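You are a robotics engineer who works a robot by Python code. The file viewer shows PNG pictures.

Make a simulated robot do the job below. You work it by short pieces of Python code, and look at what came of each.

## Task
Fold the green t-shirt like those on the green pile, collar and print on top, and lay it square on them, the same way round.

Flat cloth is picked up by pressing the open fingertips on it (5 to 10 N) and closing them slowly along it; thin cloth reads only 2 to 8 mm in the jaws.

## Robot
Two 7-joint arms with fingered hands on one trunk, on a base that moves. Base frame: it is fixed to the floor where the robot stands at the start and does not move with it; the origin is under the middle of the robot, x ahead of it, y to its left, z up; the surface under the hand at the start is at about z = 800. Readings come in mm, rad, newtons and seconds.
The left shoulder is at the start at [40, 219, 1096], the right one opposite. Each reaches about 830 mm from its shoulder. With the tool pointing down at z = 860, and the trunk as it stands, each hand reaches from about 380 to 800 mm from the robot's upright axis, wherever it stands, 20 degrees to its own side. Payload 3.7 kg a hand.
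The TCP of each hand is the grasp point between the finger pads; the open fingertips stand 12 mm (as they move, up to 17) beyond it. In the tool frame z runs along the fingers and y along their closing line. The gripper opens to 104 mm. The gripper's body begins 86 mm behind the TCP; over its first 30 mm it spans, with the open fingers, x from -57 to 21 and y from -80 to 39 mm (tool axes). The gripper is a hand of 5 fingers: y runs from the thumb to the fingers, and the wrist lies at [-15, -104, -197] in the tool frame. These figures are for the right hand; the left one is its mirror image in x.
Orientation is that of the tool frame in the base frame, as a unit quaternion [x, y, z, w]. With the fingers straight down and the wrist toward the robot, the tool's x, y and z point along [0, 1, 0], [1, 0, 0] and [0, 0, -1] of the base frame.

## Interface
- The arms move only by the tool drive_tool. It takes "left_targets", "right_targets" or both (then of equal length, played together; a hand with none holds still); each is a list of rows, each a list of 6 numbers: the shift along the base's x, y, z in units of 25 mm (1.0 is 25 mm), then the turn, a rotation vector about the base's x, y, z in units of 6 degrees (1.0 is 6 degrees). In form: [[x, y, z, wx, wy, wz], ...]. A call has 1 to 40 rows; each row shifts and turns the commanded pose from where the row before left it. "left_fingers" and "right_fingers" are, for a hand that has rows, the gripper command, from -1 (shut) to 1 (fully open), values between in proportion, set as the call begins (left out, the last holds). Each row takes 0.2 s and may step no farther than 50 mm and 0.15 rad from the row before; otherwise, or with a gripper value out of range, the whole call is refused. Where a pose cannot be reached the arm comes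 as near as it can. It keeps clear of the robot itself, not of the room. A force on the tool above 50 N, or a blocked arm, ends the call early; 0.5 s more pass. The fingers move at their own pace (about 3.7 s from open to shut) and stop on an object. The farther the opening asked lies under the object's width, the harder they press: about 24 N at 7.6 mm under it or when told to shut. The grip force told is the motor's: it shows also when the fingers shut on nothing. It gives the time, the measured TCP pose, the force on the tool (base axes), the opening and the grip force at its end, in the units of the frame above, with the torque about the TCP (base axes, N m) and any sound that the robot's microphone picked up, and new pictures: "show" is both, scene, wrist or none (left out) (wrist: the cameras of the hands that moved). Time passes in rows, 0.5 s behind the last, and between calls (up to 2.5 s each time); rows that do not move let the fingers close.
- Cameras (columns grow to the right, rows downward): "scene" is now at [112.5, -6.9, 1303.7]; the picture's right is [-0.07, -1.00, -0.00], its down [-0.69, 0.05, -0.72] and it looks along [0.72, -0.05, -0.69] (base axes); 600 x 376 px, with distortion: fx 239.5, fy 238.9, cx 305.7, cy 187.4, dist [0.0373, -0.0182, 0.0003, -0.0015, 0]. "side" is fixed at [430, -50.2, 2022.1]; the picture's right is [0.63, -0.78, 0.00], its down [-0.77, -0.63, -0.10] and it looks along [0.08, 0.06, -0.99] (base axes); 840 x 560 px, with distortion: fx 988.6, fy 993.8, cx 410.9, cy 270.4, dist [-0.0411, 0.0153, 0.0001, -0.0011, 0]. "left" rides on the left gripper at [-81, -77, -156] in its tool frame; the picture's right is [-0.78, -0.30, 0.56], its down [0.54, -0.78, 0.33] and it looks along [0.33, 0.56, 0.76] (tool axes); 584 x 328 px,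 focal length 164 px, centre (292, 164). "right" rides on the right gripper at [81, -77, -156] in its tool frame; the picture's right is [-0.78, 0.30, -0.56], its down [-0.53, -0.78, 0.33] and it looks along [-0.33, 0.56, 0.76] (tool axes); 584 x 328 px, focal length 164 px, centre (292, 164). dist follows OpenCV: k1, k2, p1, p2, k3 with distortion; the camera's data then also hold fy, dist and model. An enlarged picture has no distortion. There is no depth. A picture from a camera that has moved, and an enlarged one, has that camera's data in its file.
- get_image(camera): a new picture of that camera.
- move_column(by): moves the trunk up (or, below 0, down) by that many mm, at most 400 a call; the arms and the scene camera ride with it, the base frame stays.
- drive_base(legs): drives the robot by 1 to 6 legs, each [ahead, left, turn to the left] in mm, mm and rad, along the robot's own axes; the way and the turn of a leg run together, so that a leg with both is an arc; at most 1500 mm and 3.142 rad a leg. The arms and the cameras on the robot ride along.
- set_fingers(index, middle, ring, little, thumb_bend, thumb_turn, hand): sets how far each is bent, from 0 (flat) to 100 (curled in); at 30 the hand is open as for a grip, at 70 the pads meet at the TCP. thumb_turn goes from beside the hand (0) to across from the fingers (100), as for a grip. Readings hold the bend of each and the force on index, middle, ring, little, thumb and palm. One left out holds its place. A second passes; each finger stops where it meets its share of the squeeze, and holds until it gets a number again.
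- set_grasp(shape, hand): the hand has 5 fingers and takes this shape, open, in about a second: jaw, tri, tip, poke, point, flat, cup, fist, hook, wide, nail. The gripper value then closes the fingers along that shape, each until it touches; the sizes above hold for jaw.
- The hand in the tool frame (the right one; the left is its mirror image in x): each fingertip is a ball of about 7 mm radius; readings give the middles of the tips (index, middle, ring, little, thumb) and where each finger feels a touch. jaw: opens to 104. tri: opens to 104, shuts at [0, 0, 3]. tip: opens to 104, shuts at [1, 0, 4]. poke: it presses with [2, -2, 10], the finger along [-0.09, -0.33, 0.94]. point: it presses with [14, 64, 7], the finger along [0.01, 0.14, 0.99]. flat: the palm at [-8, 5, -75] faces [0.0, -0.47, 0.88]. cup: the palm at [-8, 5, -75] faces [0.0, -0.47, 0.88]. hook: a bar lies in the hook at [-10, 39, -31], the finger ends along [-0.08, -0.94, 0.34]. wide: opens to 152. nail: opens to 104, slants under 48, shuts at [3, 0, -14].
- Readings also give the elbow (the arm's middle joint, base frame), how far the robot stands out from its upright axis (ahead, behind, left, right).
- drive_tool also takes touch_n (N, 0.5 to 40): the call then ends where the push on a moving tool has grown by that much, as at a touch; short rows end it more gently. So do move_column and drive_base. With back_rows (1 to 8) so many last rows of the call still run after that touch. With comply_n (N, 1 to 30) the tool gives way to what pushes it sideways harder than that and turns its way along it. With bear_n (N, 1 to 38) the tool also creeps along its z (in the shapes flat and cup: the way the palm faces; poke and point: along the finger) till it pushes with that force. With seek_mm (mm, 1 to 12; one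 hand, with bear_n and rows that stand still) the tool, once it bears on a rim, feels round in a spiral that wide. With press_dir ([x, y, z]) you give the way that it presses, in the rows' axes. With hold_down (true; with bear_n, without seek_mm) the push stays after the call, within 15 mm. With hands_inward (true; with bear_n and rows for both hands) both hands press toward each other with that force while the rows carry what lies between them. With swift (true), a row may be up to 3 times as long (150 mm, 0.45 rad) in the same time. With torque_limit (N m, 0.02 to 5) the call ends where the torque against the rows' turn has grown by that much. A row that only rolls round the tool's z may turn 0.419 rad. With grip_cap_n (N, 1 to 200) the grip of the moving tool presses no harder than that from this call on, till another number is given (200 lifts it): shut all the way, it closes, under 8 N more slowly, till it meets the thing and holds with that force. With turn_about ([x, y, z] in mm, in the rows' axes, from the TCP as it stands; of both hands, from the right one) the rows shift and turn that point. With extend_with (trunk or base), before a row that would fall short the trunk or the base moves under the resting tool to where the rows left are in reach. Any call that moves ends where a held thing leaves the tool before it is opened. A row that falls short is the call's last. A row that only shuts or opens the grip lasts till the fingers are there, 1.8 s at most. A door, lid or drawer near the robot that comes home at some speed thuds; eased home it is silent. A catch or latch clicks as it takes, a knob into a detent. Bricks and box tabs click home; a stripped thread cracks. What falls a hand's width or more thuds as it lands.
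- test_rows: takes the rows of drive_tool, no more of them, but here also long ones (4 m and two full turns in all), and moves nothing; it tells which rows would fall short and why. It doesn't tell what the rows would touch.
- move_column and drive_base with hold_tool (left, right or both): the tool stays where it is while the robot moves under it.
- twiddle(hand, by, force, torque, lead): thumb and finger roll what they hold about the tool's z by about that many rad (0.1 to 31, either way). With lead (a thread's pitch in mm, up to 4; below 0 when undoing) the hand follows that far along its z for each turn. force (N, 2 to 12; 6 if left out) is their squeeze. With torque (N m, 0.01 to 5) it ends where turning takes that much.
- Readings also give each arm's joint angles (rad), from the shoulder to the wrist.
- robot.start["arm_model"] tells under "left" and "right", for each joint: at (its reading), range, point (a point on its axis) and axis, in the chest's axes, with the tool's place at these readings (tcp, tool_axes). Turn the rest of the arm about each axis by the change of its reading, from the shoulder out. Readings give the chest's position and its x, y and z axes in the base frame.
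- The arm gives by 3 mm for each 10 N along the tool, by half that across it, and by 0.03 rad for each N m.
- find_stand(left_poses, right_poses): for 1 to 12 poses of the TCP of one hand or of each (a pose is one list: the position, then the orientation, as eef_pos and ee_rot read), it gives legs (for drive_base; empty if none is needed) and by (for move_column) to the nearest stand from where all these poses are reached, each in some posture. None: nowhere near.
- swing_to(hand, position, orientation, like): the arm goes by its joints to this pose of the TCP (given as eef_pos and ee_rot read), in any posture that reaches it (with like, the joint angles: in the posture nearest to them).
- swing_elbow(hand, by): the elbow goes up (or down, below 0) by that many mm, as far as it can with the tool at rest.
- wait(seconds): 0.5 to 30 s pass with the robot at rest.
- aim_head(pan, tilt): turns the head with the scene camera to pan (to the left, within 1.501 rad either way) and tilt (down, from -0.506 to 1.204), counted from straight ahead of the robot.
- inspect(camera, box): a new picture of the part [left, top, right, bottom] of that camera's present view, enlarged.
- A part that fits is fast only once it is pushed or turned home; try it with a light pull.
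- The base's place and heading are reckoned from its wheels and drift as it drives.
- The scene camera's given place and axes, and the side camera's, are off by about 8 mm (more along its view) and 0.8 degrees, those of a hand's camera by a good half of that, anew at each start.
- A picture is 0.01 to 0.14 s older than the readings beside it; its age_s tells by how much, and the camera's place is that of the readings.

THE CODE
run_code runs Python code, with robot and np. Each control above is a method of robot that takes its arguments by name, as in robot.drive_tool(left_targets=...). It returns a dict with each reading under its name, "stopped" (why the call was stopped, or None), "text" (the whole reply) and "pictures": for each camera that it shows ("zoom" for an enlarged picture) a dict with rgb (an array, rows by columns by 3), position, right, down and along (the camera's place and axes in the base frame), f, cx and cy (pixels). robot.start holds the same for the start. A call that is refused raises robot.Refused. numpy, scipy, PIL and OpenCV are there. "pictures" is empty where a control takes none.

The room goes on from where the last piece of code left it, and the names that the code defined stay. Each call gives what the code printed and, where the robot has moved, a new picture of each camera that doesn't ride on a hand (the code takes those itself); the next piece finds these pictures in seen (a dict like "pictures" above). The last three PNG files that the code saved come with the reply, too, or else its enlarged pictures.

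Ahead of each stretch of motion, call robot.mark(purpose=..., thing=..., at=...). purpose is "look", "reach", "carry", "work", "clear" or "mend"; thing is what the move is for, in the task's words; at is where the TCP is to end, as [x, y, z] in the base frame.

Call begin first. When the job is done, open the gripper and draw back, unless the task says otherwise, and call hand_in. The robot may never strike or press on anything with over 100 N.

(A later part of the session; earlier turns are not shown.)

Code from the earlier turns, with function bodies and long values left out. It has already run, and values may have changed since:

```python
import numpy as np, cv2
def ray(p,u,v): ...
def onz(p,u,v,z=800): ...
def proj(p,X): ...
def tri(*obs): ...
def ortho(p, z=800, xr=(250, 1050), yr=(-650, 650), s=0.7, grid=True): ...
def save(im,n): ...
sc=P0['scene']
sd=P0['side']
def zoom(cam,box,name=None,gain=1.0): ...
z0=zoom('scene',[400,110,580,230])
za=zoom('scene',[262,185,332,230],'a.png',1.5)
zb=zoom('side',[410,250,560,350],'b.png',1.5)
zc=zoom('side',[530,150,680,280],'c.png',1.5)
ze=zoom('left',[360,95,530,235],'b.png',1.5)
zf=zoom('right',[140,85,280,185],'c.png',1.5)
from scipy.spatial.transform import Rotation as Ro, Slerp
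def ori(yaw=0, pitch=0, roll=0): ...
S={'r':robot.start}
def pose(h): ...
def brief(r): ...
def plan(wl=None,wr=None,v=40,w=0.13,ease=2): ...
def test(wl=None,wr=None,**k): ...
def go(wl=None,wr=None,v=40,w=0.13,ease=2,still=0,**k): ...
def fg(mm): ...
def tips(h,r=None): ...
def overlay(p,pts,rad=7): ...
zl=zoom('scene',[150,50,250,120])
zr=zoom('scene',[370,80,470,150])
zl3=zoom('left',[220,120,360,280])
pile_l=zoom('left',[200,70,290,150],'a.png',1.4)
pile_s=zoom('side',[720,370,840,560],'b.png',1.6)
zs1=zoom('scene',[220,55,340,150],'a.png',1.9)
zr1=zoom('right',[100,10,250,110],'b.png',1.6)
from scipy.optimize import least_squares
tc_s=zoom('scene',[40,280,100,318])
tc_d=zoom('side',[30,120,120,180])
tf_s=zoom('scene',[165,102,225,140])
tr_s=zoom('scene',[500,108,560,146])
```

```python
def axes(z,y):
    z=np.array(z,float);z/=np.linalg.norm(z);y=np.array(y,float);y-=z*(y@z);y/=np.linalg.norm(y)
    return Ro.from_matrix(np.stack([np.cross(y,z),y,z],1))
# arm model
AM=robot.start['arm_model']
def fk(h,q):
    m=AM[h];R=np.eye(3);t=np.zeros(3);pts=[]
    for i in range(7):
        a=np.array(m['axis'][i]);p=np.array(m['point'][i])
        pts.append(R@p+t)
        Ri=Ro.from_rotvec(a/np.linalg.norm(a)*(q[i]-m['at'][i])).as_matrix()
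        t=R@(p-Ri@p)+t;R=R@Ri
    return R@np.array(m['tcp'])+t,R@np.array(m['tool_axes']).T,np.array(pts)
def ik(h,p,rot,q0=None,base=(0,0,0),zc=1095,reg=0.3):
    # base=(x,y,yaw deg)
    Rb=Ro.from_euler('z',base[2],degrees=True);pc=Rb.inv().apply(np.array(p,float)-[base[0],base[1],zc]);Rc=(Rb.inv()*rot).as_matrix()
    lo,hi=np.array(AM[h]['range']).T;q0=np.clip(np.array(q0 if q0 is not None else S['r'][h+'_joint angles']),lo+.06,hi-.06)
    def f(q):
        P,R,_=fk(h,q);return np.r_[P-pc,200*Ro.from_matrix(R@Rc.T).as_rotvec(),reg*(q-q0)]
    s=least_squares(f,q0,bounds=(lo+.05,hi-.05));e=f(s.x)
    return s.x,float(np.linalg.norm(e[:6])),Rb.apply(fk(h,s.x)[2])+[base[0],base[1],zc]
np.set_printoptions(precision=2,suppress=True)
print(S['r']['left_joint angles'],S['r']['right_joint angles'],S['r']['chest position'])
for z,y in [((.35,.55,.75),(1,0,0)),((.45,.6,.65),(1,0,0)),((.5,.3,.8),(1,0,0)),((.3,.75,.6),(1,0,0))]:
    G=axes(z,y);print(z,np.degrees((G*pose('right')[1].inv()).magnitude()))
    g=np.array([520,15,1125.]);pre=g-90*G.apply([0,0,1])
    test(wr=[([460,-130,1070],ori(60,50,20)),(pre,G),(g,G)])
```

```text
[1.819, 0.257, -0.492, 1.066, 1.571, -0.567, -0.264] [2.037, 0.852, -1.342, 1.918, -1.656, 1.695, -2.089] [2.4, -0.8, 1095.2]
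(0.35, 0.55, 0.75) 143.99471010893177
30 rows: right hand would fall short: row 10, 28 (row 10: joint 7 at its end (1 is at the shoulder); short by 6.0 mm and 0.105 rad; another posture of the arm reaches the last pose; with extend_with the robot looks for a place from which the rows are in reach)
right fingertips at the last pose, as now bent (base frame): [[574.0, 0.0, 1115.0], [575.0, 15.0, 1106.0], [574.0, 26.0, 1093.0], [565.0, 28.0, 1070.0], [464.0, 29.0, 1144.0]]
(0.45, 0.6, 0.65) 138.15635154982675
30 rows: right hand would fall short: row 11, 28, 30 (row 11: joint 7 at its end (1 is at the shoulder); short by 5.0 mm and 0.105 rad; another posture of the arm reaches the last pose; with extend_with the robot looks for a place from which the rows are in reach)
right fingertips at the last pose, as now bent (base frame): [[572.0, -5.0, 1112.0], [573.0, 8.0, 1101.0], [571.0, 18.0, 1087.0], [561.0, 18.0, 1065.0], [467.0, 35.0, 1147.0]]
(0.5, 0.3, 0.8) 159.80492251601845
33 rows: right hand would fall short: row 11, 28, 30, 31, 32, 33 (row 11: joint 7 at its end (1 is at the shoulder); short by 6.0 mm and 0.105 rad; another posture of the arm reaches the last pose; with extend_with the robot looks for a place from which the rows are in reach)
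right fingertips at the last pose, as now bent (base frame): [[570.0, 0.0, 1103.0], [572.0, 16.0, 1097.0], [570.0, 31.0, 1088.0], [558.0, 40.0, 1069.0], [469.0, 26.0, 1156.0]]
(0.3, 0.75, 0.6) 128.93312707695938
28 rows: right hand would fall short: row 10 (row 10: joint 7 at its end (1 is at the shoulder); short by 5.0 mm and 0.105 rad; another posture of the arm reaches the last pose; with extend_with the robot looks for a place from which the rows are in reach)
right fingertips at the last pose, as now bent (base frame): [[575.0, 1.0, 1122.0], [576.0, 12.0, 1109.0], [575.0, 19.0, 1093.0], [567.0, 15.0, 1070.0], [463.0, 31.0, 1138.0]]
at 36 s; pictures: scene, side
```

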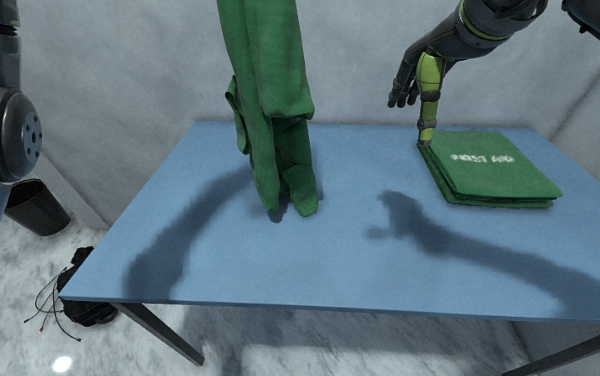

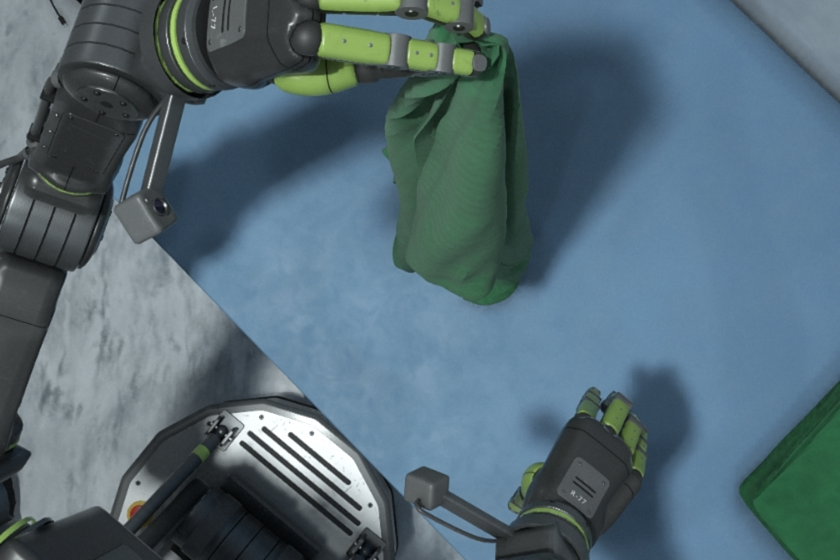

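```python
def track(h,ws,q0=None,start=None,n=5,base=(0,0,0),zc=1095,show=True):
    p,R=start or pose(h);q=np.array(q0 if q0 is not None else S['r'][h+'_joint angles']);worst=0
    for (p1,R1) in ws:
        sl=Slerp([0,1],Ro.concatenate([R,R1]));p1=np.array(p1,float)
        for a in np.linspace(0,1,n+1)[1:]:
            q,e,pts=ik(h,p+a*(p1-p),sl(a),q,base,zc);worst=max(worst,e)
        if show: print('  ',p1,q,'err %.1f worst %.1f'%(e,worst),'elbow',pts[3].round(),'wrist',pts[5].round())
        p,R=p1,R1
    return q,worst
G=axes((.35,.6,.7),(1,0,0));g=np.array([520,15,1125.]);pre=g-90*G.apply([0,0,1])
print('direct');q,_=track('right',[(pre,G),(g,G),([550,-200,1300],ori(60,80,0)),([570,-230,1400],ori(10,60))])
print('via fwd');q,_=track('right',[([480,-150,1080],ori(20,70,0)),(pre,G),(g,G),([550,-200,1300],ori(60,80,0)),([570,-230,1400],ori(10,60))])
qf=np.array([2.037,.85,-1.34,1.92,1.48,-1.69,1.05])
print('flip');q,_=track('right',[(pre,G),(g,G),([550,-200,1300],ori(60,80,0)),([570,-230,1400],ori(10,60))],q0=qf)
for nm,q0 in (('cur',None),('flip',qf)):
    print(nm);track('right',[([500,-250,830],ori(0)),([500,-250,830],ori(45)),([500,-250,830],ori(90)),([750,-250,830],ori(90)),([750,-250,830],ori(0)),([500,-250,830],ori(-45))],q0=q0)
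test(wr=[(pre,G),(g,G)])
test(wr=[([480,-150,1080],ori(20,70,0)),(pre,G),(g,G)])
```

```text
direct
   [ 488.06  -39.76 1061.12] [ 0.09 -0.04 -0.31  2.11 -2.81  0.23 -1.1 ] err 0.0 worst 0.0 elbow [  84. -199.  782.] wrist [ 320. -124.  939.]
   [ 520.   15. 1125.] [ 0.25 -0.35 -0.28  2.01 -2.81  0.41 -1.32] err 1.7 worst 1.7 elbow [ 131. -104.  814.] wrist [ 354.  -71. 1002.]
   [ 550. -200. 1300.] [ 1.7   1.08 -1.31  1.5  -2.81 -0.56 -1.6 ] err 0.0 worst 1.7 elbow [ 202. -489. 1122.] wrist [ 457. -391. 1231.]
   [ 570. -230. 1400.] [ 2.92  0.74 -2.44  1.63 -2.08  0.39 -1.85] err 0.0 worst 1.7 elbow [ 106. -422. 1330.] wrist [ 353. -283. 1408.]
via fwd
   [ 480. -150. 1080.] [ 0.24  0.35 -0.07  2.45 -2.81  0.73 -2.93] err 0.0 worst 10.6 elbow [ 130. -327.  811.] wrist [ 277. -240. 1049.]
   [ 488.06  -39.76 1061.12] [ 0.02 -0.35 -0.12  2.11 -2.19  0.45 -1.93] err 0.0 worst 10.6 elbow [  63. -107.  799.] wrist [ 320. -124.  939.]
   [ 520.   15. 1125.] [ 0.25 -0.35 -0.28  2.01 -2.81  0.41 -1.32] err 1.7 worst 10.6 elbow [ 131. -104.  814.] wrist [ 354.  -71. 1002.]
   [ 550. -200. 1300.] [ 1.7   1.08 -1.31  1.5  -2.81 -0.56 -1.6 ] err 0.0 worst 10.6 elbow [ 202. -489. 1122.] wrist [ 457. -391. 1231.]
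   [ 570. -230. 1400.] [ 2.92  0.74 -2.44  1.63 -2.08  0.39 -1.85] err 0.0 worst 10.6 elbow [ 106. -422. 1330.] wrist [ 353. -283. 1408.]
flip
   [ 488.06  -39.76 1061.12] [ 0.12  0.04 -0.37  2.11 -0.04 -0.22  2.48] err 0.0 worst 0.0 elbow [  93. -224.  783.] wrist [ 320. -124.  939.]
   [ 520.   15. 1125.] [ 0.33 -0.16 -0.41  2.01 -0.12 -0.39  2.43] err 0.0 worst 0.0 elbow [ 155. -161.  806.] wrist [ 352.  -69. 1003.]
   [ 550. -200. 1300.] [ 1.27  0.92 -0.62  1.5  -0.45  0.58  2.1 ] err 0.0 worst 0.0 elbow [ 236. -463. 1052.] wrist [ 457. -391. 1231.]
   [ 570. -230. 1400.] [ 2.92  0.74 -2.44  1.63  1.07 -0.39  1.29] err 0.0 worst 0.0 elbow [ 106. -422. 1330.] wrist [ 353. -284. 1408.]
cur
   [ 500. -250.  830.] [ 1.45  1.06 -1.66  1.99 -2.28  1.08 -2.01] err 0.0 worst 0.0 elbow [ 208. -486. 1074.] wrist [ 396. -265. 1027.]
   [ 500. -250.  830.] [ 2.08  0.93 -2.52  1.87 -1.63  0.35 -2.95] err 22.6 worst 22.6 elbow [ 218. -467. 1179.] wrist [ 414. -314. 1024.]
   [ 500. -250.  830.] [ 1.99  0.91 -2.52  1.97 -2.22  0.22 -2.95] err 120.5 worst 120.5 elbow [ 230. -462. 1165.] wrist [ 386. -287.  989.]
   [ 750. -250.  830.] [ 1.44  0.27 -2.52  0.08 -2.81 -1.23 -1.98] err 103.5 worst 127.3 elbow [ 342. -293. 1039.] wrist [ 622. -368.  998.]
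   [ 750. -250.  830.] [ 1.48  0.25 -1.71  0.38 -1.57  0.77 -2.95] err 5.2 worst 127.3 elbow [ 348. -279. 1065.] wrist [ 639. -263. 1026.]
   [ 500. -250.  830.] [ 1.65  0.79 -1.9   1.91 -2.21  1.54 -1.14] err 0.0 worst 127.3 elbow [ 274. -431. 1108.] wrist [ 416. -187. 1027.]
flip
   [ 500. -250.  830.] [ 1.45  1.06 -1.66  1.99  0.86 -1.08  1.13] err 0.0 worst 0.0 elbow [ 208. -486. 1074.] wrist [ 396. -265. 1027.]
   [ 500. -250.  830.] [ 1.44  1.11 -1.62  1.75  1.6  -0.78 -0.19] err 0.0 worst 0.0 elbow [ 195. -494. 1074.] wrist [ 437. -334. 1027.]
   [ 500. -250.  830.] [ 1.36  0.92 -1.47  1.35  2.08 -1.24 -1.27] err 0.0 worst 0.0 elbow [ 242. -459. 1055.] wrist [ 515. -354. 1027.]
   [ 750. -250.  830.] [ 1.46  0.24 -1.4   0.13  2.05 -1.25 -1.77] err 88.2 worst 88.2 elbow [ 349. -275. 1064.] wrist [ 636. -328. 1034.]
   [ 750. -250.  830.] [ 1.47  0.14 -1.8   0.13  1.81 -0.79 -0.01] err 1.5 worst 88.2 elbow [ 353. -243. 1060.] wrist [ 643. -265. 1027.]
   [ 500. -250.  830.] [ 1.79  0.74 -2.09  1.91  1.   -1.44  2.07] err 0.0 worst 88.2 elbow [ 279. -421. 1140.] wrist [ 416. -187. 1027.]
24 rows: right hand would fall short: row 22, 23, 24 (row 22: the arm would meet the robot's body; short by 17.0 mm and 0.0 rad; another posture of the arm reaches the last pose; with extend_with the robot looks for a place from which the rows are in reach)
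right fingertips at the last pose, as now bent (base frame): [[574.0, -1.0, 1117.0], [575.0, 13.0, 1106.0], [574.0, 23.0, 1092.0], [565.0, 23.0, 1069.0], [464.0, 31.0, 1144.0]]
33 rows: right hand would fall short: row 30, 31, 32, 33 (row 30: the arm would meet the robot's body; short by 7.0 mm and 0.035 rad; another posture of the arm reaches the last pose; with extend_with the robot looks for a place from which the rows are in reach)
right fingertips at the last pose, as now bent (base frame): [[574.0, -1.0, 1116.0], [575.0, 13.0, 1106.0], [574.0, 23.0, 1092.0], [565.0, 23.0, 1069.0], [465.0, 31.0, 1144.0]]
at 36 s; pictures: scene, side
```

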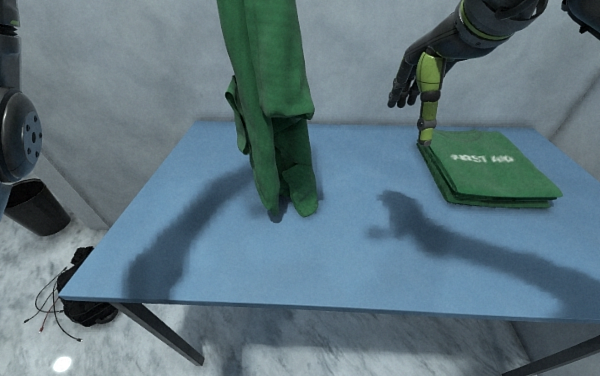

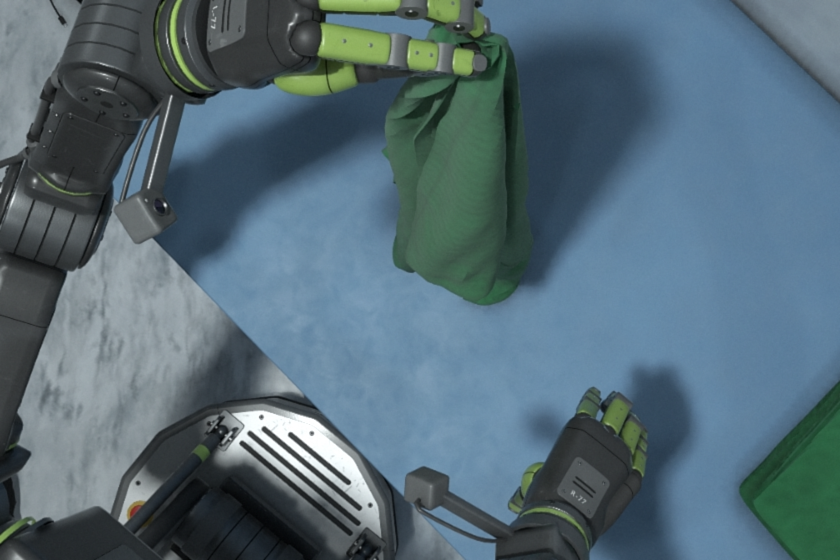

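```python
def ike(h,p,rot,q0,elb,base=(0,0,0),zc=1095,we=0.03):
    Rb=Ro.from_euler('z',base[2],degrees=True);pc=Rb.inv().apply(np.array(p,float)-[base[0],base[1],zc]);Rc=(Rb.inv()*rot).as_matrix()
    lo,hi=np.array(AM[h]['range']).T;q0=np.clip(q0,lo+.06,hi-.06)
    def f(q):
        P,R,pts=fk(h,q);return np.r_[P-pc,200*Ro.from_matrix(R@Rc.T).as_rotvec(),we*(pts[3]-elb),0.3*(q-q0)]
    s=least_squares(f,q0,bounds=(lo+.05,hi-.05));e=f(s.x)
    return s.x,float(np.linalg.norm(e[:6])),Rb.apply(fk(h,s.x)[2])+[base[0],base[1],zc]
G=axes((.35,.6,.7),(1,0,0))
qc=np.array(S['r']['right_joint angles'])
for P,Rr in [([470,-110,1030],G),([450,-150,1040],axes((.45,.7,.45),(1,0,0)))]:
  for q0 in ([1,.6,-1,2,0.5,-.5,1.5],[1,.6,-1,2,-1,.5,2.5]):
    q,e,pts=ike('right',P,Rr,np.array(q0,float),np.array([200,-400,-170.]));print(q,e,pts[3].round(),pts[5].round())
    print([ (fk('right',qc+(q-qc)*a)[0]+[0,0,1095]).round().tolist() for a in np.linspace(0,1,9)])
    q2,e,pts=ike('right',g,G,q,np.array([200,-400,-170.]));print('   grasp',q2,e,pts[3].round(),pts[5].round())
```

```text
[ 0.64  0.9  -1.2   2.15  1.88  0.87  1.21] 0.07568360419946776 [ 170. -456.  930.] [ 302. -194.  908.]
[[449.0, -188.0, 1131.0], [370.0, -112.0, 1067.0], [291.0, -60.0, 1069.0], [249.0, -35.0, 1110.0], [253.0, -31.0, 1157.0], [293.0, -42.0, 1183.0], [355.0, -63.0, 1175.0], [421.0, -88.0, 1126.0], [470.0, -110.0, 1030.0]]
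   grasp [ 0.89  0.44 -1.13  2.01  2.34  0.88  0.68] 0.10682571837755661 [ 272. -338.  917.] [ 352.  -70. 1003.]
[-0.    0.29 -0.28  2.15 -0.31 -0.08  2.95] 0.42356451263356915 [  57. -304.  790.] [ 303. -195.  909.]
[[449.0, -188.0, 1131.0], [428.0, -70.0, 1091.0], [397.0, 14.0, 1089.0], [379.0, 59.0, 1103.0], [376.0, 72.0, 1113.0], [380.0, 63.0, 1115.0], [395.0, 32.0, 1115.0], [430.0, -26.0, 1096.0], [470.0, -110.0, 1030.0]]
   grasp [ 0.42  0.03 -0.56  2.02 -0.47 -0.46  2.95] 0.4987009384766739 [ 184. -217.  814.] [ 352.  -70. 1004.]
[-0.02  0.66 -0.25  2.38 -0.25 -0.4   2.95] 0.25638551723084957 [  51. -409.  841.] [ 264. -246.  961.]
[[449.0, -188.0, 1131.0], [426.0, -77.0, 1094.0], [397.0, -3.0, 1099.0], [384.0, 28.0, 1118.0], [387.0, 28.0, 1127.0], [393.0, 10.0, 1122.0], [403.0, -22.0, 1114.0], [425.0, -76.0, 1094.0], [450.0, -150.0, 1040.0]]
   grasp [ 0.42  0.03 -0.56  2.02 -0.47 -0.46  2.95] 0.49916755067170887 [ 184. -217.  814.] [ 352.  -70. 1004.]
[-0.02  0.66 -0.25  2.38 -0.25 -0.4   2.95] 0.25524037367668356 [  51. -409.  841.] [ 264. -246.  961.]
[[449.0, -188.0, 1131.0], [426.0, -77.0, 1094.0], [397.0, -3.0, 1099.0], [384.0, 28.0, 1118.0], [387.0, 28.0, 1127.0], [393.0, 10.0, 1122.0], [403.0, -22.0, 1114.0], [425.0, -76.0, 1094.0], [450.0, -150.0, 1040.0]]
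   grasp [ 0.42  0.03 -0.56  2.02 -0.47 -0.46  2.95] 0.49916752045059193 [ 184. -217.  814.] [ 352.  -70. 1004.]
at 36 s; pictures: none, as the robot has not moved
```

```python
G=axes((.4,.62,.65),(1,0,0))
for P,Rr in [([480,-130,1040],axes((.55,.65,.4),(1,0,0))),([490,-110,1040],axes((.55,.6,.5),(1,0,0))),([485,-70,1045],G)]:
  for q0,el in (([.8,.9,-1.2,2.1,1.9,.4,1.2],[200,-430,-170.]),([.8,.9,-1.2,2.1,1.5,.4,1.5],[150,-400,-230.])):
    q,e,pts=ike('right',P,Rr,np.array(q0,float),np.array(el));print(q,round(e,2),pts[3].round(),pts[5].round())
    print([ (fk('right',qc+(q-qc)*a)[0]+[0,0,1095]).round().tolist() for a in np.linspace(0,1,7)])
```

```text
[ 0.56  0.95 -0.94  2.36  2.52  0.9   0.43] 0.09 [ 153. -468.  935.] [ 280. -206.  975.]
[[449.0, -188.0, 1131.0], [306.0, -90.0, 1073.0], [204.0, -58.0, 1148.0], [225.0, -79.0, 1250.0], [334.0, -115.0, 1272.0], [442.0, -136.0, 1189.0], [480.0, -130.0, 1040.0]]
[ 0.25  0.73 -0.56  2.36  2.68  0.74  0.06] 0.05 [ 115. -423.  865.] [ 280. -206.  975.]
[[449.0, -188.0, 1131.0], [296.0, -73.0, 1081.0], [193.0, -51.0, 1179.0], [239.0, -94.0, 1287.0], [370.0, -141.0, 1285.0], [469.0, -152.0, 1175.0], [480.0, -130.0, 1040.0]]
[ 0.67  0.86 -1.09  2.29  2.43  0.98  0.61] 0.04 [ 182. -448.  929.] [ 291. -178.  964.]
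[[449.0, -188.0, 1131.0], [311.0, -90.0, 1069.0], [209.0, -53.0, 1136.0], [221.0, -64.0, 1234.0], [322.0, -93.0, 1264.0], [436.0, -113.0, 1192.0], [490.0, -110.0, 1040.0]]
[ 0.36  0.69 -0.72  2.29  2.51  0.79  0.31] 0.02 [ 141. -410.  864.] [ 291. -178.  964.]
[[449.0, -188.0, 1131.0], [304.0, -74.0, 1076.0], [202.0, -41.0, 1161.0], [235.0, -70.0, 1265.0], [355.0, -110.0, 1276.0], [460.0, -125.0, 1181.0], [490.0, -110.0, 1040.0]]
[ 0.74  0.78 -1.22  2.16  2.12  0.91  0.93] 0.01 [ 204. -428.  923.] [ 309. -154.  935.]
[[449.0, -188.0, 1131.0], [329.0, -87.0, 1066.0], [236.0, -37.0, 1114.0], [237.0, -30.0, 1194.0], [315.0, -45.0, 1226.0], [416.0, -63.0, 1176.0], [485.0, -70.0, 1045.0]]
[ 0.43  0.64 -0.85  2.16  2.15  0.66  0.71] 0.01 [ 160. -396.  862.] [ 309. -154.  935.]
[[449.0, -188.0, 1131.0], [325.0, -70.0, 1073.0], [235.0, -19.0, 1138.0], [254.0, -24.0, 1225.0], [348.0, -49.0, 1240.0], [441.0, -67.0, 1169.0], [485.0, -70.0, 1045.0]]
at 36 s; pictures: none, as the robot has not moved
```

```python
P=[485,-60,1045]
for el in ([200,-430,-170.],[160,-400,-230.]):
    q,e,pts=ike('right',P,G,np.array([.74,.78,-1.22,2.16,-1.02,-.91,-2.21]),np.array(el));print(q,round(e,2),pts[3].round(),pts[5].round())
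    print([ (fk('right',qc+(q-qc)*a)[0]+[0,0,1095]).round().tolist() for a in np.linspace(0,1,9)])
    q2,e,pts=ike('right',g,G,q,np.array(el));print('   grasp',q2,e,pts[3].round(),pts[5].round())
```

```text
[ 0.75  0.75 -1.24  2.16 -1.01 -0.93 -2.24] 0.02 [ 210. -420.  921.] [ 309. -144.  935.]
[[449.0, -188.0, 1131.0], [451.0, -108.0, 1087.0], [435.0, -36.0, 1064.0], [415.0, 19.0, 1063.0], [405.0, 51.0, 1079.0], [410.0, 56.0, 1098.0], [432.0, 37.0, 1105.0], [462.0, -4.0, 1089.0], [485.0, -60.0, 1045.0]]
   grasp [ 0.93  0.45 -1.15  2.05 -0.69 -0.96 -2.57] 0.14374549674140688 [ 278. -341.  927.] [ 344.  -69. 1015.]
[ 0.47  0.63 -0.91  2.16 -0.99 -0.7  -2.43] 0.01 [ 169. -392.  864.] [ 309. -144.  935.]
[[449.0, -188.0, 1131.0], [446.0, -104.0, 1084.0], [425.0, -30.0, 1060.0], [401.0, 27.0, 1061.0], [387.0, 59.0, 1080.0], [393.0, 64.0, 1103.0], [419.0, 43.0, 1112.0], [455.0, -1.0, 1095.0], [485.0, -60.0, 1045.0]]
   grasp [ 0.73  0.35 -0.93  2.05 -0.66 -0.82 -2.79] 0.14481437267480946 [ 250. -311.  878.] [ 344.  -69. 1015.]
at 36 s; pictures: none, as the robot has not moved
```

```python
P=[470,-160,1040]
q,e,pts=ike('right',P,G,np.array([.74,.78,-1.22,2.16,-1.02,-.91,-2.21]),np.array([200,-450,-170.]));print(q,round(e,2),pts[3].round(),pts[5].round())
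path=np.array([(fk('right',qc+(q-qc)*a)[0]+[0,0,1095]).round().tolist() for a in np.linspace(0,1,9)]);print(path)
if e<1 and path[:,1].max()<0 and q[5]<-0.3:
    robot.mark(purpose='reach',thing='green t-shirt, second hem corner',at=[520,15,1125])
    r=brief(robot.swing_to(hand='right',position=P,orientation=G.as_quat().tolist(),like=q.tolist()))
    print(r['right_joint angles'],r['right_elbow'])
    pr=robot.get_image(camera='right')['pictures']['right'];save(overlay(pr,[[514,36,1101]]),'a.png')
```

```text
[ 0.53  1.06 -1.03  2.22 -1.18 -0.78 -1.93] 0.11 [ 133. -488.  955.] [ 294. -244.  930.]
[[ 449. -188. 1131.]
 [ 455. -124. 1085.]
 [ 448.  -69. 1060.]
 [ 437.  -29. 1054.]
 [ 432.  -11. 1062.]
 [ 436.  -17. 1073.]
 [ 449.  -46. 1077.]
 [ 464.  -95. 1067.]
 [ 470. -160. 1040.]]
Traceback (most recent call last):
  File "code27", line 7, in <module>
    r=brief(robot.swing_to(hand='right',position=P,orientation=G.as_quat().tolist(),like=q.tolist()))
            ~~~~~~~~~~~~~~^^^^^^^^^^^^^^^^^^^^^^^^^^^^^^^^^^^^^^^^^^^^^^^^^^^^^^^^^^^^^^^^^^^^^^^^^^
Refused: it found no way there; nothing moved
at 36 s; pictures: scene, side
```

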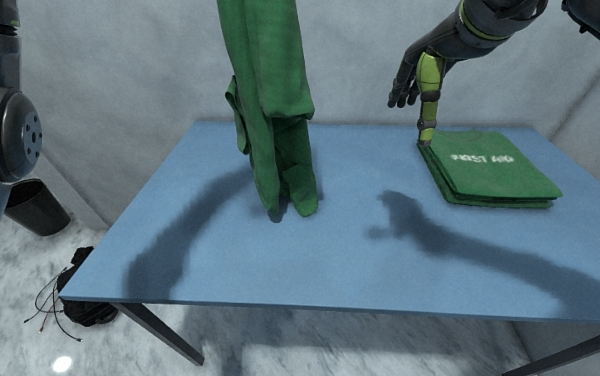

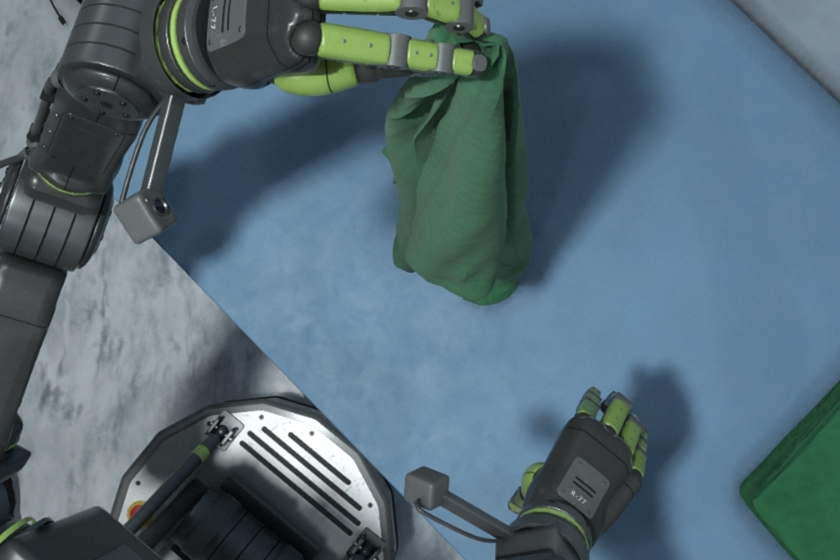

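```python
def T_(wl=None,wr=None,**k):
    rows=plan(wl,wr,**k);n=len(list(rows.values())[0]);m=1
    while len(list(rows.values())[0])>40:
        m*=1.15;rows=plan(wl,wr,v=k.get('v',40)*m,w=k.get('w',.13)*m,ease=0)
    r=robot.test_rows(**rows);t=r['text'].split('\n')[0];print(n,len(list(rows.values())[0]),t[:420]);return r
for z in [(.35,.6,.7),(.3,.7,.65),(.2,.7,.68),(.3,.75,.55)]:
  for gy in (15,-35):
    G=axes(z,(1,0,0));g=np.array([520,gy,1125.]);pre=g-90*G.apply([0,0,1]);print(z,gy,end=' ')
    T_(wr=[(pre,G),(g,G),([530,-120,1200],axes((.5,.8,.1),(1,-.3,.3))),([560,-200,1300],ori(20,60))])
```

```text
(0.35, 0.6, 0.7) 15 42 35 right hand would fall short: row 18, 19 (row 18: the arm would meet the robot's body; short by 22.0 mm and 0.0 rad; another posture of the arm reaches the last pose; with extend_with the robot looks for a place from which the rows are in reach)
(0.35, 0.6, 0.7) -35 42 35 every row is in reach
(0.3, 0.7, 0.65) 15 40 40 right hand would fall short: row 22 (row 22: the arm would meet the robot's body; short by 14.0 mm and 0.052 rad; another posture of the arm reaches the last pose; with extend_with the robot looks for a place from which the rows are in reach)
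(0.3, 0.7, 0.65) -35 40 40 every row is in reach
(0.2, 0.7, 0.68) 15 41 34 every row is in reach
(0.2, 0.7, 0.68) -35 41 34 every row is in reach
(0.3, 0.75, 0.55) 15 39 39 every row is in reach
(0.3, 0.75, 0.55) -35 39 39 every row is in reach
at 36 s; pictures: scene, side
```

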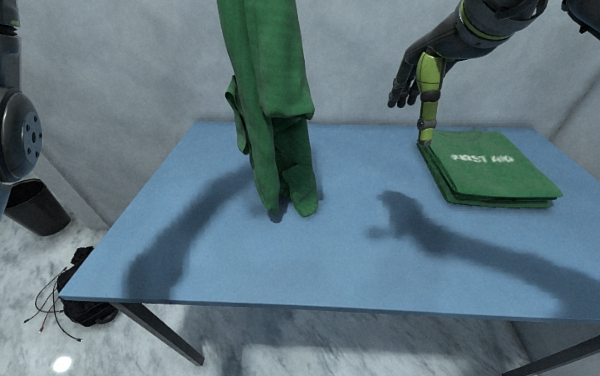

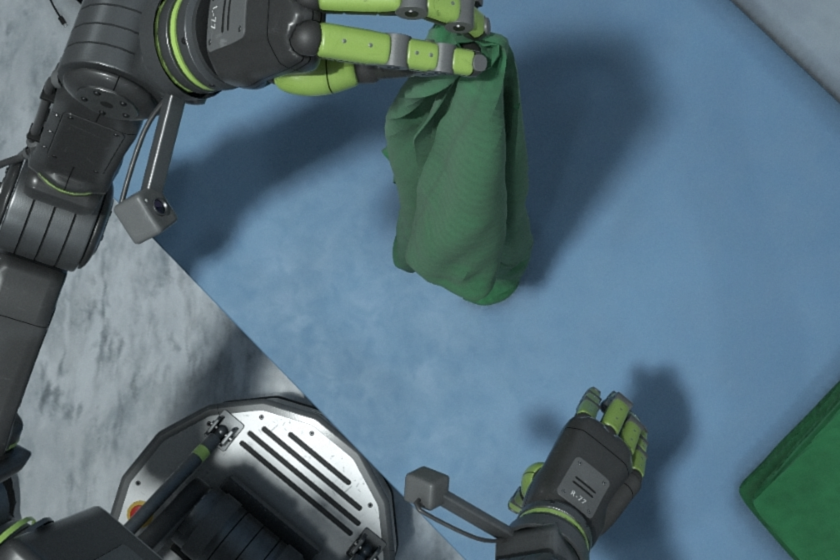

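```python
G=axes((.25,.7,.66),(1,0,0));g=np.array([520,15,1125.]);pre=np.array([478,-48,1052.])
robot.mark(purpose='reach',thing='green t-shirt, second hem corner',at=g.tolist())
r=go(wr=[(pre,G)],right_fingers=fg(70))
print(r['right_joint angles'],r['right_elbow'])
T=tips('right');print(T)
pr=robot.get_image(camera='right')['pictures']['right'];save(overlay(pr,list(T)+[np.array([514,36,1101.])]),'a.png')
zr3=zoom('right',[170,70,340,220],'b.png',1.6)
zs4=zoom('scene',[220,70,360,180],'c.png',1.6)
```

```text
t 40.7 stopped: None
  left [569.7, 41.4, 1529.7] F [-2.2, 0.5, -0.9] gap 0.0 grip 23.4 ff [0.0, 0.0, 0.0, 0.0, 0.1, 0.0]
  right [476.7, -47.6, 1053.6] F [3.5, 1.6, 1.4] gap 72.5 grip 0.1 ff [0.1, 0.1, 0.0, 0.0, 0.0, 0.0]
   right joints allow a turn about the tool's z of: [6.109, -2.443]
[0.126, 0.209, -0.372, 2.124, -2.81, 0.141, -0.976] [97.9, -278.0, 789.1]
[[ 517.94  -56.8  1052.87]
 [ 518.43  -44.84 1040.65]
 [ 517.86  -37.46 1026.32]
 [ 515.53  -36.74 1006.46]
 [ 437.04  -38.24 1063.38]]
at 41 s; pictures: scene, side, a.png, b.png, c.png
```

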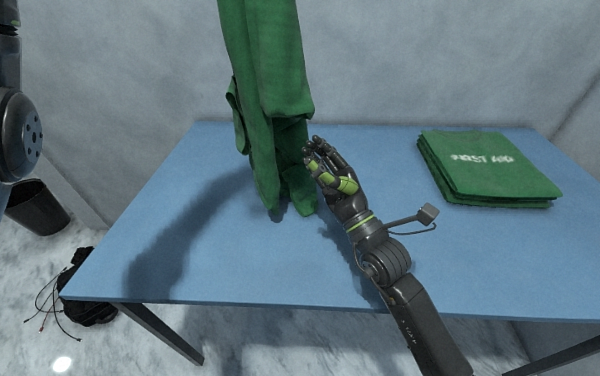

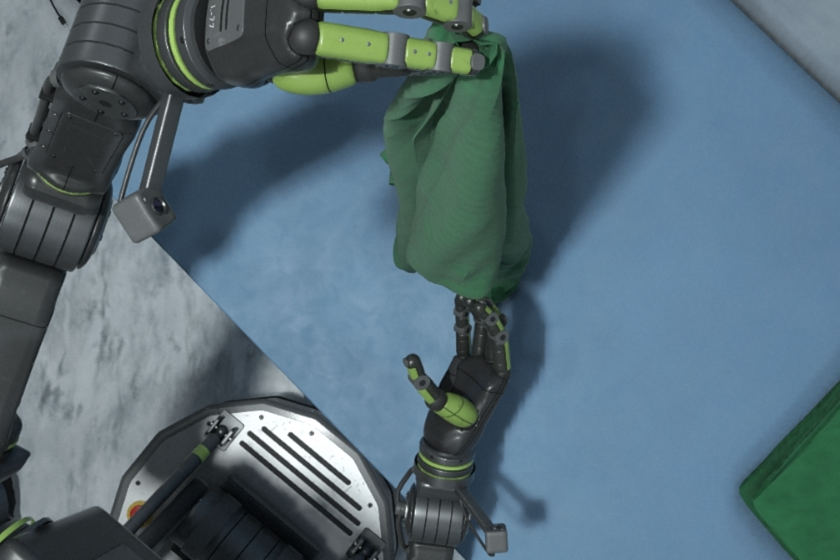

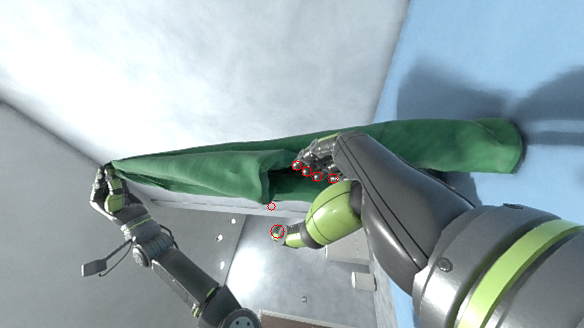

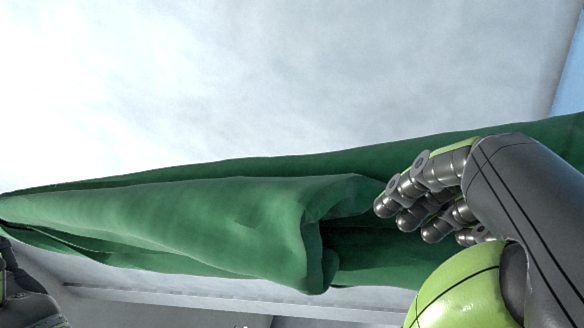

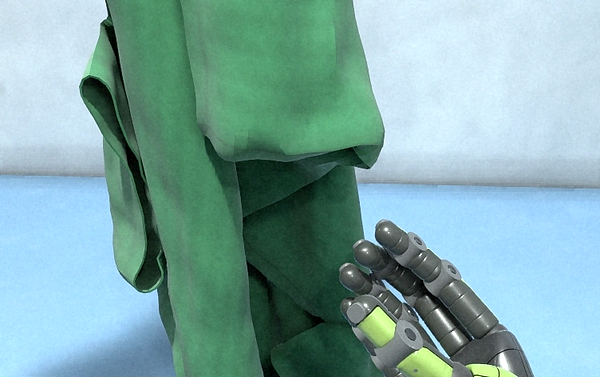

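```python
zr4=zoom('right',[235,135,315,215],'a.png',2.0)
zs5=zoom('scene',[285,120,345,190]);save(overlay(zs5,T),'b.png')
zd5=zoom('side',[385,240,525,400]);save(overlay(zd5,T),'c.png')
pile2=zoom('scene',[410,115,570,215])
R_41=S['r']
```

```text
at 41 s; pictures: a.png, b.png, c.png
```

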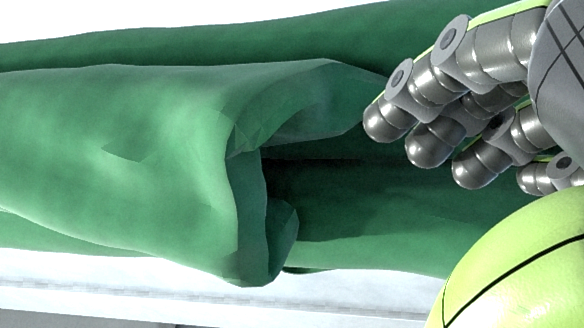

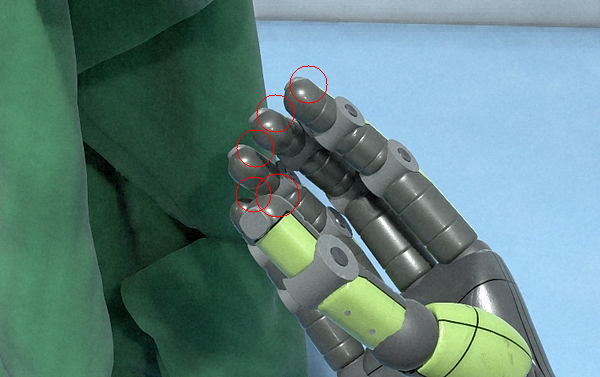

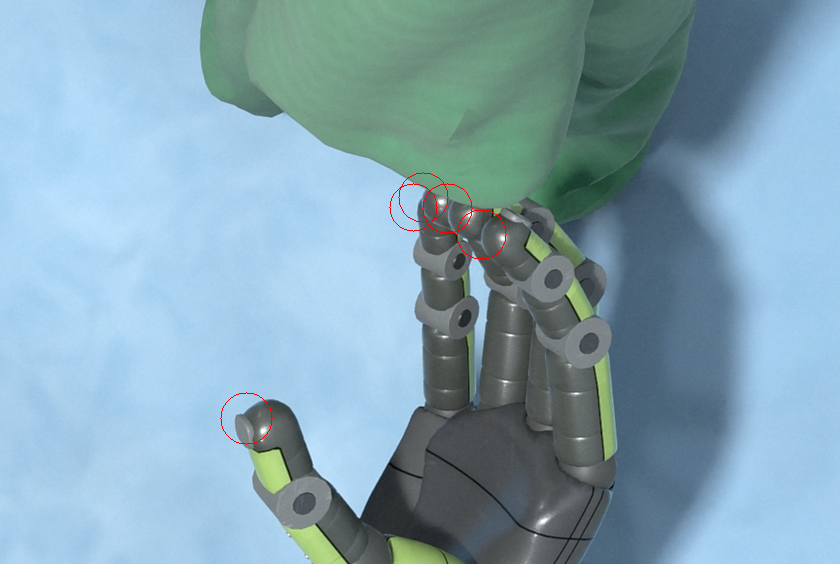

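```python
CAL={c:np.zeros(6) for c in ('scene','side','left','right')}
def corr(p,cam,x=None):
    x=CAL[cam] if x is None else x
    M=np.stack([p['right'],p['down'],p['along']],1);q=dict(p)
    M2=M@Ro.from_rotvec(np.radians(x[3:])).as_matrix()
    q['position']=p['position']+M@x[:3];q['right'],q['down'],q['along']=M2.T;return q
T41=tips('right',R_41);T0r=tips('right',robot.start);T0l=tips('left',robot.start)
KNOWN=[('scene',zs5,303,96,T41[0],3),('scene',zs5,269,127,T41[1],3),('scene',zs5,246,162,T41[2],3),
('side',zd5,506,238,T41[0],3),('side',zd5,269,425,T41[4],3),
('right',zr4,383,122,T41[0],1.5),('right',zr4,426,149,T41[1],1.5),('right',zr4,472,168,T41[2],1.5),
('scene',zr,148,130,T0r[0],4),('scene',zr,200,130,T0r[1],4),('scene',zr,252,117,T0r[2],4),('scene',zl,374,180,T0l[0],4),('scene',zl,328,183,T0l[1],4),
('left',zl3,283,76,T0l[0],2),('left',zl3,263,88,T0l[1],2),('left',zl3,240,99,T0l[2],2)]
FEAT={'cc':([('scene',za,274,340),('side',zb,120,295),('right',zf,153,261),('left',ze,298,299)],808,4),
'lc':([('scene',za,168,290),('side',zb,67,120),('right',zf,128,212),('left',ze,240,290)],808,5),
'D':([('side',zc,380,243),('left',ze,235,46),('right',zf,409,102),('scene',sc,318.3,154.3)],None,0),
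'tnl':([('scene',tc_s,187,146),('side',sd,68,150)],802,1.5),
'pile_top':([('scene',z0,200,252),('left',pile_l,281,30),('side',pile_s,568,385)],None,0),
'pile_bot':([('scene',z0,166,286),('left',pile_l,332,78),('side',pile_s,527,355)],808,4),
'crease':([('scene',zs4,319,58),('side',zd5,449,142),('right',zr4,143,161)],None,0),
}
def bundle():
    cams=list(CAL);fn=list(FEAT)
    X0=[tri(*[(p,u,v) for c,p,u,v in FEAT[f][0]])[0] for f in fn]
    def perp(c,p,u,v,X,x):
        o,d=ray(corr(p,c,x[cams.index(c)*6:][:6]),u,v);w=X-o;return w-d*(w@d)
    def res(x,rep=False):
        out=[]
        for i,c in enumerate(cams):
            k=1 if c in('scene','side') else .6
            out+=list(x[i*6:i*6+6]/(k*np.array([5,5,8,.6,.6,.6])))
        for c,p,u,v,X,s in KNOWN:
            e=perp(c,p,u,v,X,x);out+=list(e/s)
            if rep: print('K',c,e)
        for j,f in enumerate(fn):
            X=x[24+3*j:][:3];ob,z,sz=FEAT[f]
            for c,p,u,v in ob:
                e=perp(c,p,u,v,X,x);out+=list(e/(2 if c in('scene','side') else 3.5))
                if rep: print(f,c,X,e)
            if z: out.append((X[2]-z)/sz)
        return np.array(out)
    s=least_squares(res,np.r_[np.concatenate([CAL[c] for c in cams]),np.ravel(X0)],loss='soft_l1')
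    for i,c in enumerate(cams): CAL[c]=s.x[i*6:i*6+6]
    res(s.x,True);print(CAL)
bundle()
```

```text
K scene [-1.7  -2.12 -2.42]
K scene [-1.46 -2.21 -2.02]
K scene [-1.46 -3.29 -1.88]
K side [ 0.4  -3.22  0.05]
K side [ 1.29 -2.87 -0.04]
K right [ 0.61 -0.47 -0.96]
K right [ 0.32 -0.33  0.1 ]
K right [ 0.22 -0.21  0.73]
K scene [2.19 0.84 4.03]
K scene [2.35 1.91 3.17]
K scene [2.12 0.91 3.71]
K scene [-1.5   5.03  0.02]
K scene [-1.48  4.91  0.44]
K left [-0.06  0.33  0.11]
K left [-0.72  0.58 -0.26]
K left [-0.11 -0.23 -0.26]
cc scene [506.27  -4.51 806.85] [0.37 0.32 0.29]
cc side [506.27  -4.51 806.85] [-0.48  0.39 -0.02]
cc right [506.27  -4.51 806.85] [-0.59 -0.47 -0.26]
cc left [506.27  -4.51 806.85] [ 0.94 -1.9   0.3 ]
lc scene [528.91  28.88 806.33] [0.54 0.81 0.51]
lc side [528.91  28.88 806.33] [-0.62  0.17 -0.04]
lc right [528.91  28.88 806.33] [-1.3  -1.58 -0.87]
lc left [528.91  28.88 806.33] [ 1.61 -1.47  0.21]
D side [710.73 -85.87 883.33] [-0.05  0.19 -0.02]
D left [710.73 -85.87 883.33] [1.32 0.27 0.59]
D right [710.73 -85.87 883.33] [-2.17 -0.71 -1.87]
D scene [710.73 -85.87 883.33] [ 0.25 -0.04  0.37]
tnl scene [365.31 474.33 801.97] [ 0.15 -0.05  0.02]
tnl side [365.31 474.33 801.97] [-0.15  0.05  0.03]
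pile_top scene [ 562.59 -445.28  852.64] [ 0.72  1.26 -0.51]
pile_top left [ 562.59 -445.28  852.64] [-2.51 -0.88  0.46]
pile_top side [ 562.59 -445.28  852.64] [ 0.04 -0.94  0.32]
pile_bot scene [ 566.24 -438.64  807.04] [-0.43 -0.72  0.24]
pile_bot left [ 566.24 -438.64  807.04] [2.95 0.43 0.81]
pile_bot side [ 566.24 -438.64  807.04] [-0.35  0.62 -0.24]
crease scene [ 520.28  -24.36 1150.07] [-0.44 -5.16 -0.91]
crease side [ 520.28  -24.36 1150.07] [1.48 2.54 0.21]
crease right [ 520.28  -24.36 1150.07] [-3.39  1.11  2.92]
{'scene': array([ 3.75, -0.67,  8.67,  0.99, -0.39, -0.4 ]), 'side': array([ 0.34, -2.96, -2.57, -0.01, -0.59, -0.12]), 'left': array([-0.45, -1.46, -0.27,  0.28, -0.1 , -0.9 ]), 'right': array([-1.93, -0.32,  1.3 , -0.29, -0.13, -0.49])}
at 41 s; pictures: none, as the robot has not moved
```

```python
_zoom=zoom
def zoom(cam,box,name=None,gain=1.0): return corr(_zoom(cam,box,name,gain),cam)
def img(cam): return corr(robot.get_image(camera=cam)['pictures'][cam],cam)
A=zoom('scene',[250,85,325,135]);B=zoom('right',[245,140,305,210]);C=zoom('side',[385,225,525,315])
def br(p,g=1.9): return (255*np.clip(p['rgb'].astype(float)*g/255,0,1)**0.8).astype(np.uint8)
a4,b4,c4=corr(zs4,'scene'),corr(zr4,'right'),corr(zd5,'side')
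X1=tri((a4,225,156),(b4,250,284),(c4,270,105));X2=tri((a4,370,165),(b4,335,60),(c4,510,203));X3=tri((a4,355,148),(b4,230,158))
print(X1,X2,X3)
def epi(im,p,q,u,v,col):
    o,d=ray(q,u,v);pts=proj(p,[o+d*t for t in np.linspace(120,900,80)])
    cv2.polylines(im,[pts.astype(np.int32)],False,col,1)
ia,ib=br(A),br(B)
for (u,v),col in zip([(250,284),(297,215),(335,60),(230,158),(262,148),(345,135)],[(255,0,0),(255,255,0),(0,0,255),(255,0,255),(0,255,255),(255,128,0)]):
    epi(ia,A,b4,u,v,col);o,d=ray(b4,u,v);cv2.circle(ib,tuple(proj(B,o+d*200)[0].astype(int)),4,col,1)
save(ia,'a.png');save(ib,'b.png');save(br(C,1.5),'c.png')
```

```text
(array([ 502.68,   22.26, 1109.92]), [6.696317523214647, 2.412654389962478, 5.882656832005597]) (array([ 535.35,  -51.57, 1079.04]), [9.42111147854126, 13.106181415063446, 12.409955792351038]) (array([ 516.11,  -36.78, 1107.62]), [0.7825221192551843, 0.7825221192550025])
at 41 s; pictures: a.png, b.png, c.png
```

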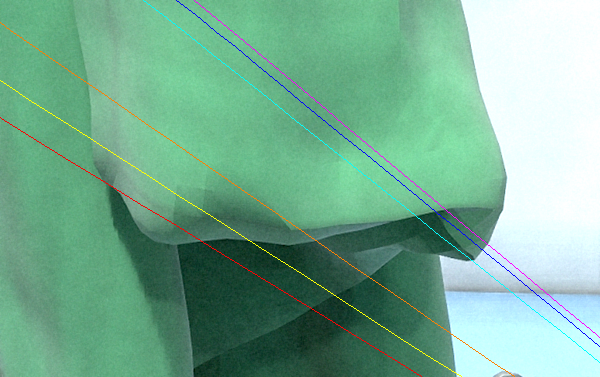

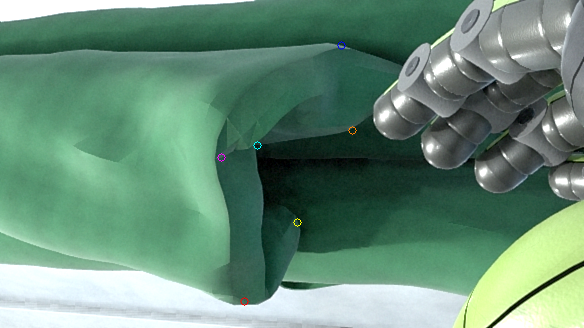

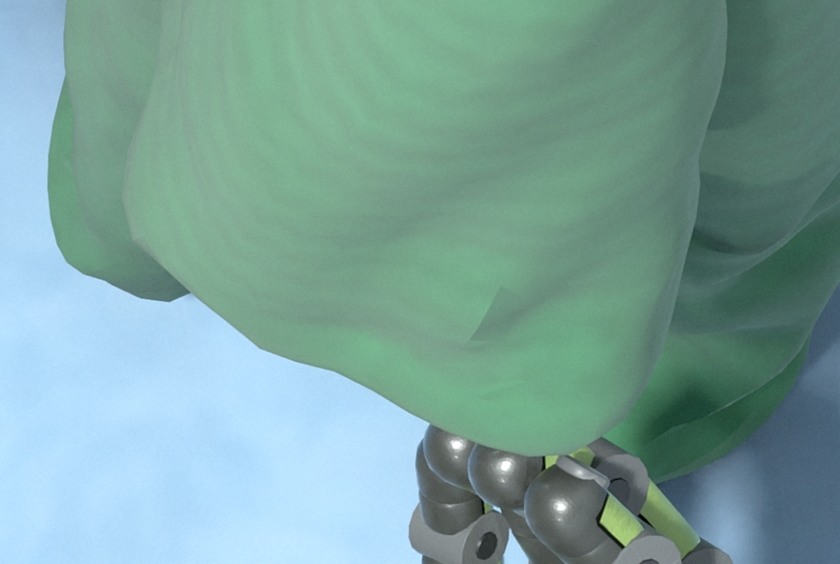

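```python
for z in [(.25,.6,.76),(.15,.55,.82),(.1,.5,.86),(.3,.5,.8),(.0,.5,.86)]:
    G=axes(z,(1,0.1,0));g=np.array([512,8,1128.]);print(z,end=' ')
    T_(wr=[([500,-12,1075],G),(g,G)],v=15,w=.06)
```

```text
(0.25, 0.6, 0.76) 10 10 every row is in reach
(0.15, 0.55, 0.82) 11 11 every row is in reach
(0.1, 0.5, 0.86) 12 12 every row is in reach
(0.3, 0.5, 0.8) 11 11 right hand would fall short: row 8, 9, 10, 11 (row 8: the arm would meet the robot's body; short by 9.0 mm and 0.0 rad; another posture of the arm reaches the last pose; with extend_with the robot looks for a place from which the rows are in reach)
(0.0, 0.5, 0.86) 13 13 every row is in reach
at 41 s; pictures: scene, side
```

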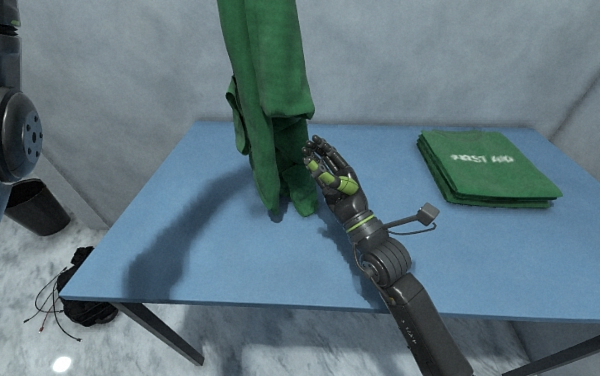

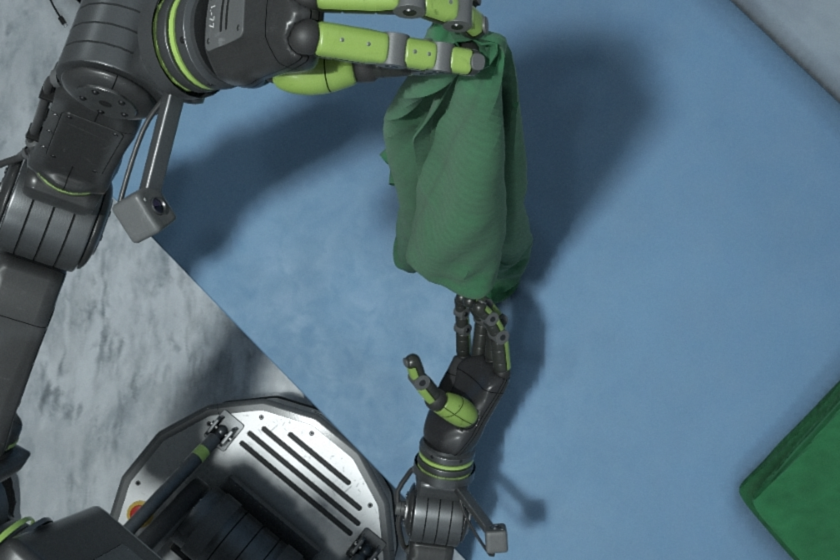

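```python
G=axes((.15,.55,.82),(1,0.1,0));g=np.array([509,4,1128.])
robot.mark(purpose='reach',thing='green t-shirt, second hem corner',at=g.tolist())
r=go(wr=[([502,-14,1075],G),(g,G)],v=15,w=.06,ease=1,right_fingers=fg(60))
print(r['right_joint angles'],r['right_elbow']);T=tips('right');print(T)
A=zoom('scene',[235,75,345,160],'a.png',1.8);B=zoom('right',[220,130,340,250],'b.png',1.8);C=zoom('side',[365,205,535,345],'c.png',1.5)
```

```text
t 43.3 stopped: None
  left [569.8, 42.1, 1529.4] F [-2.2, 1.0, -0.8] gap 0.0 grip 24.6 ff [0.0, 0.1, 0.0, 0.1, 0.0, 0.1]
  right [509.2, 5.2, 1128.3] F [3.2, 1.7, 1.3] gap 61.4 grip 0.2 ff [0.0, 0.1, 0.0, 0.0, 0.1, 0.0]
   right joints allow a turn about the tool's z of: [0.698, -0.349]
[0.349, -0.023, -0.426, 1.948, -2.728, 0.115, -0.946] [165.9, -204.0, 803.9]
[[ 546.57    2.73 1128.52]
 [ 545.05   15.9  1119.02]
 [ 544.66   27.77 1106.77]
 [ 542.03   33.2  1089.02]
 [ 472.18    7.71 1138.21]]
at 44 s; pictures: scene, side, a.png, b.png, c.png
```

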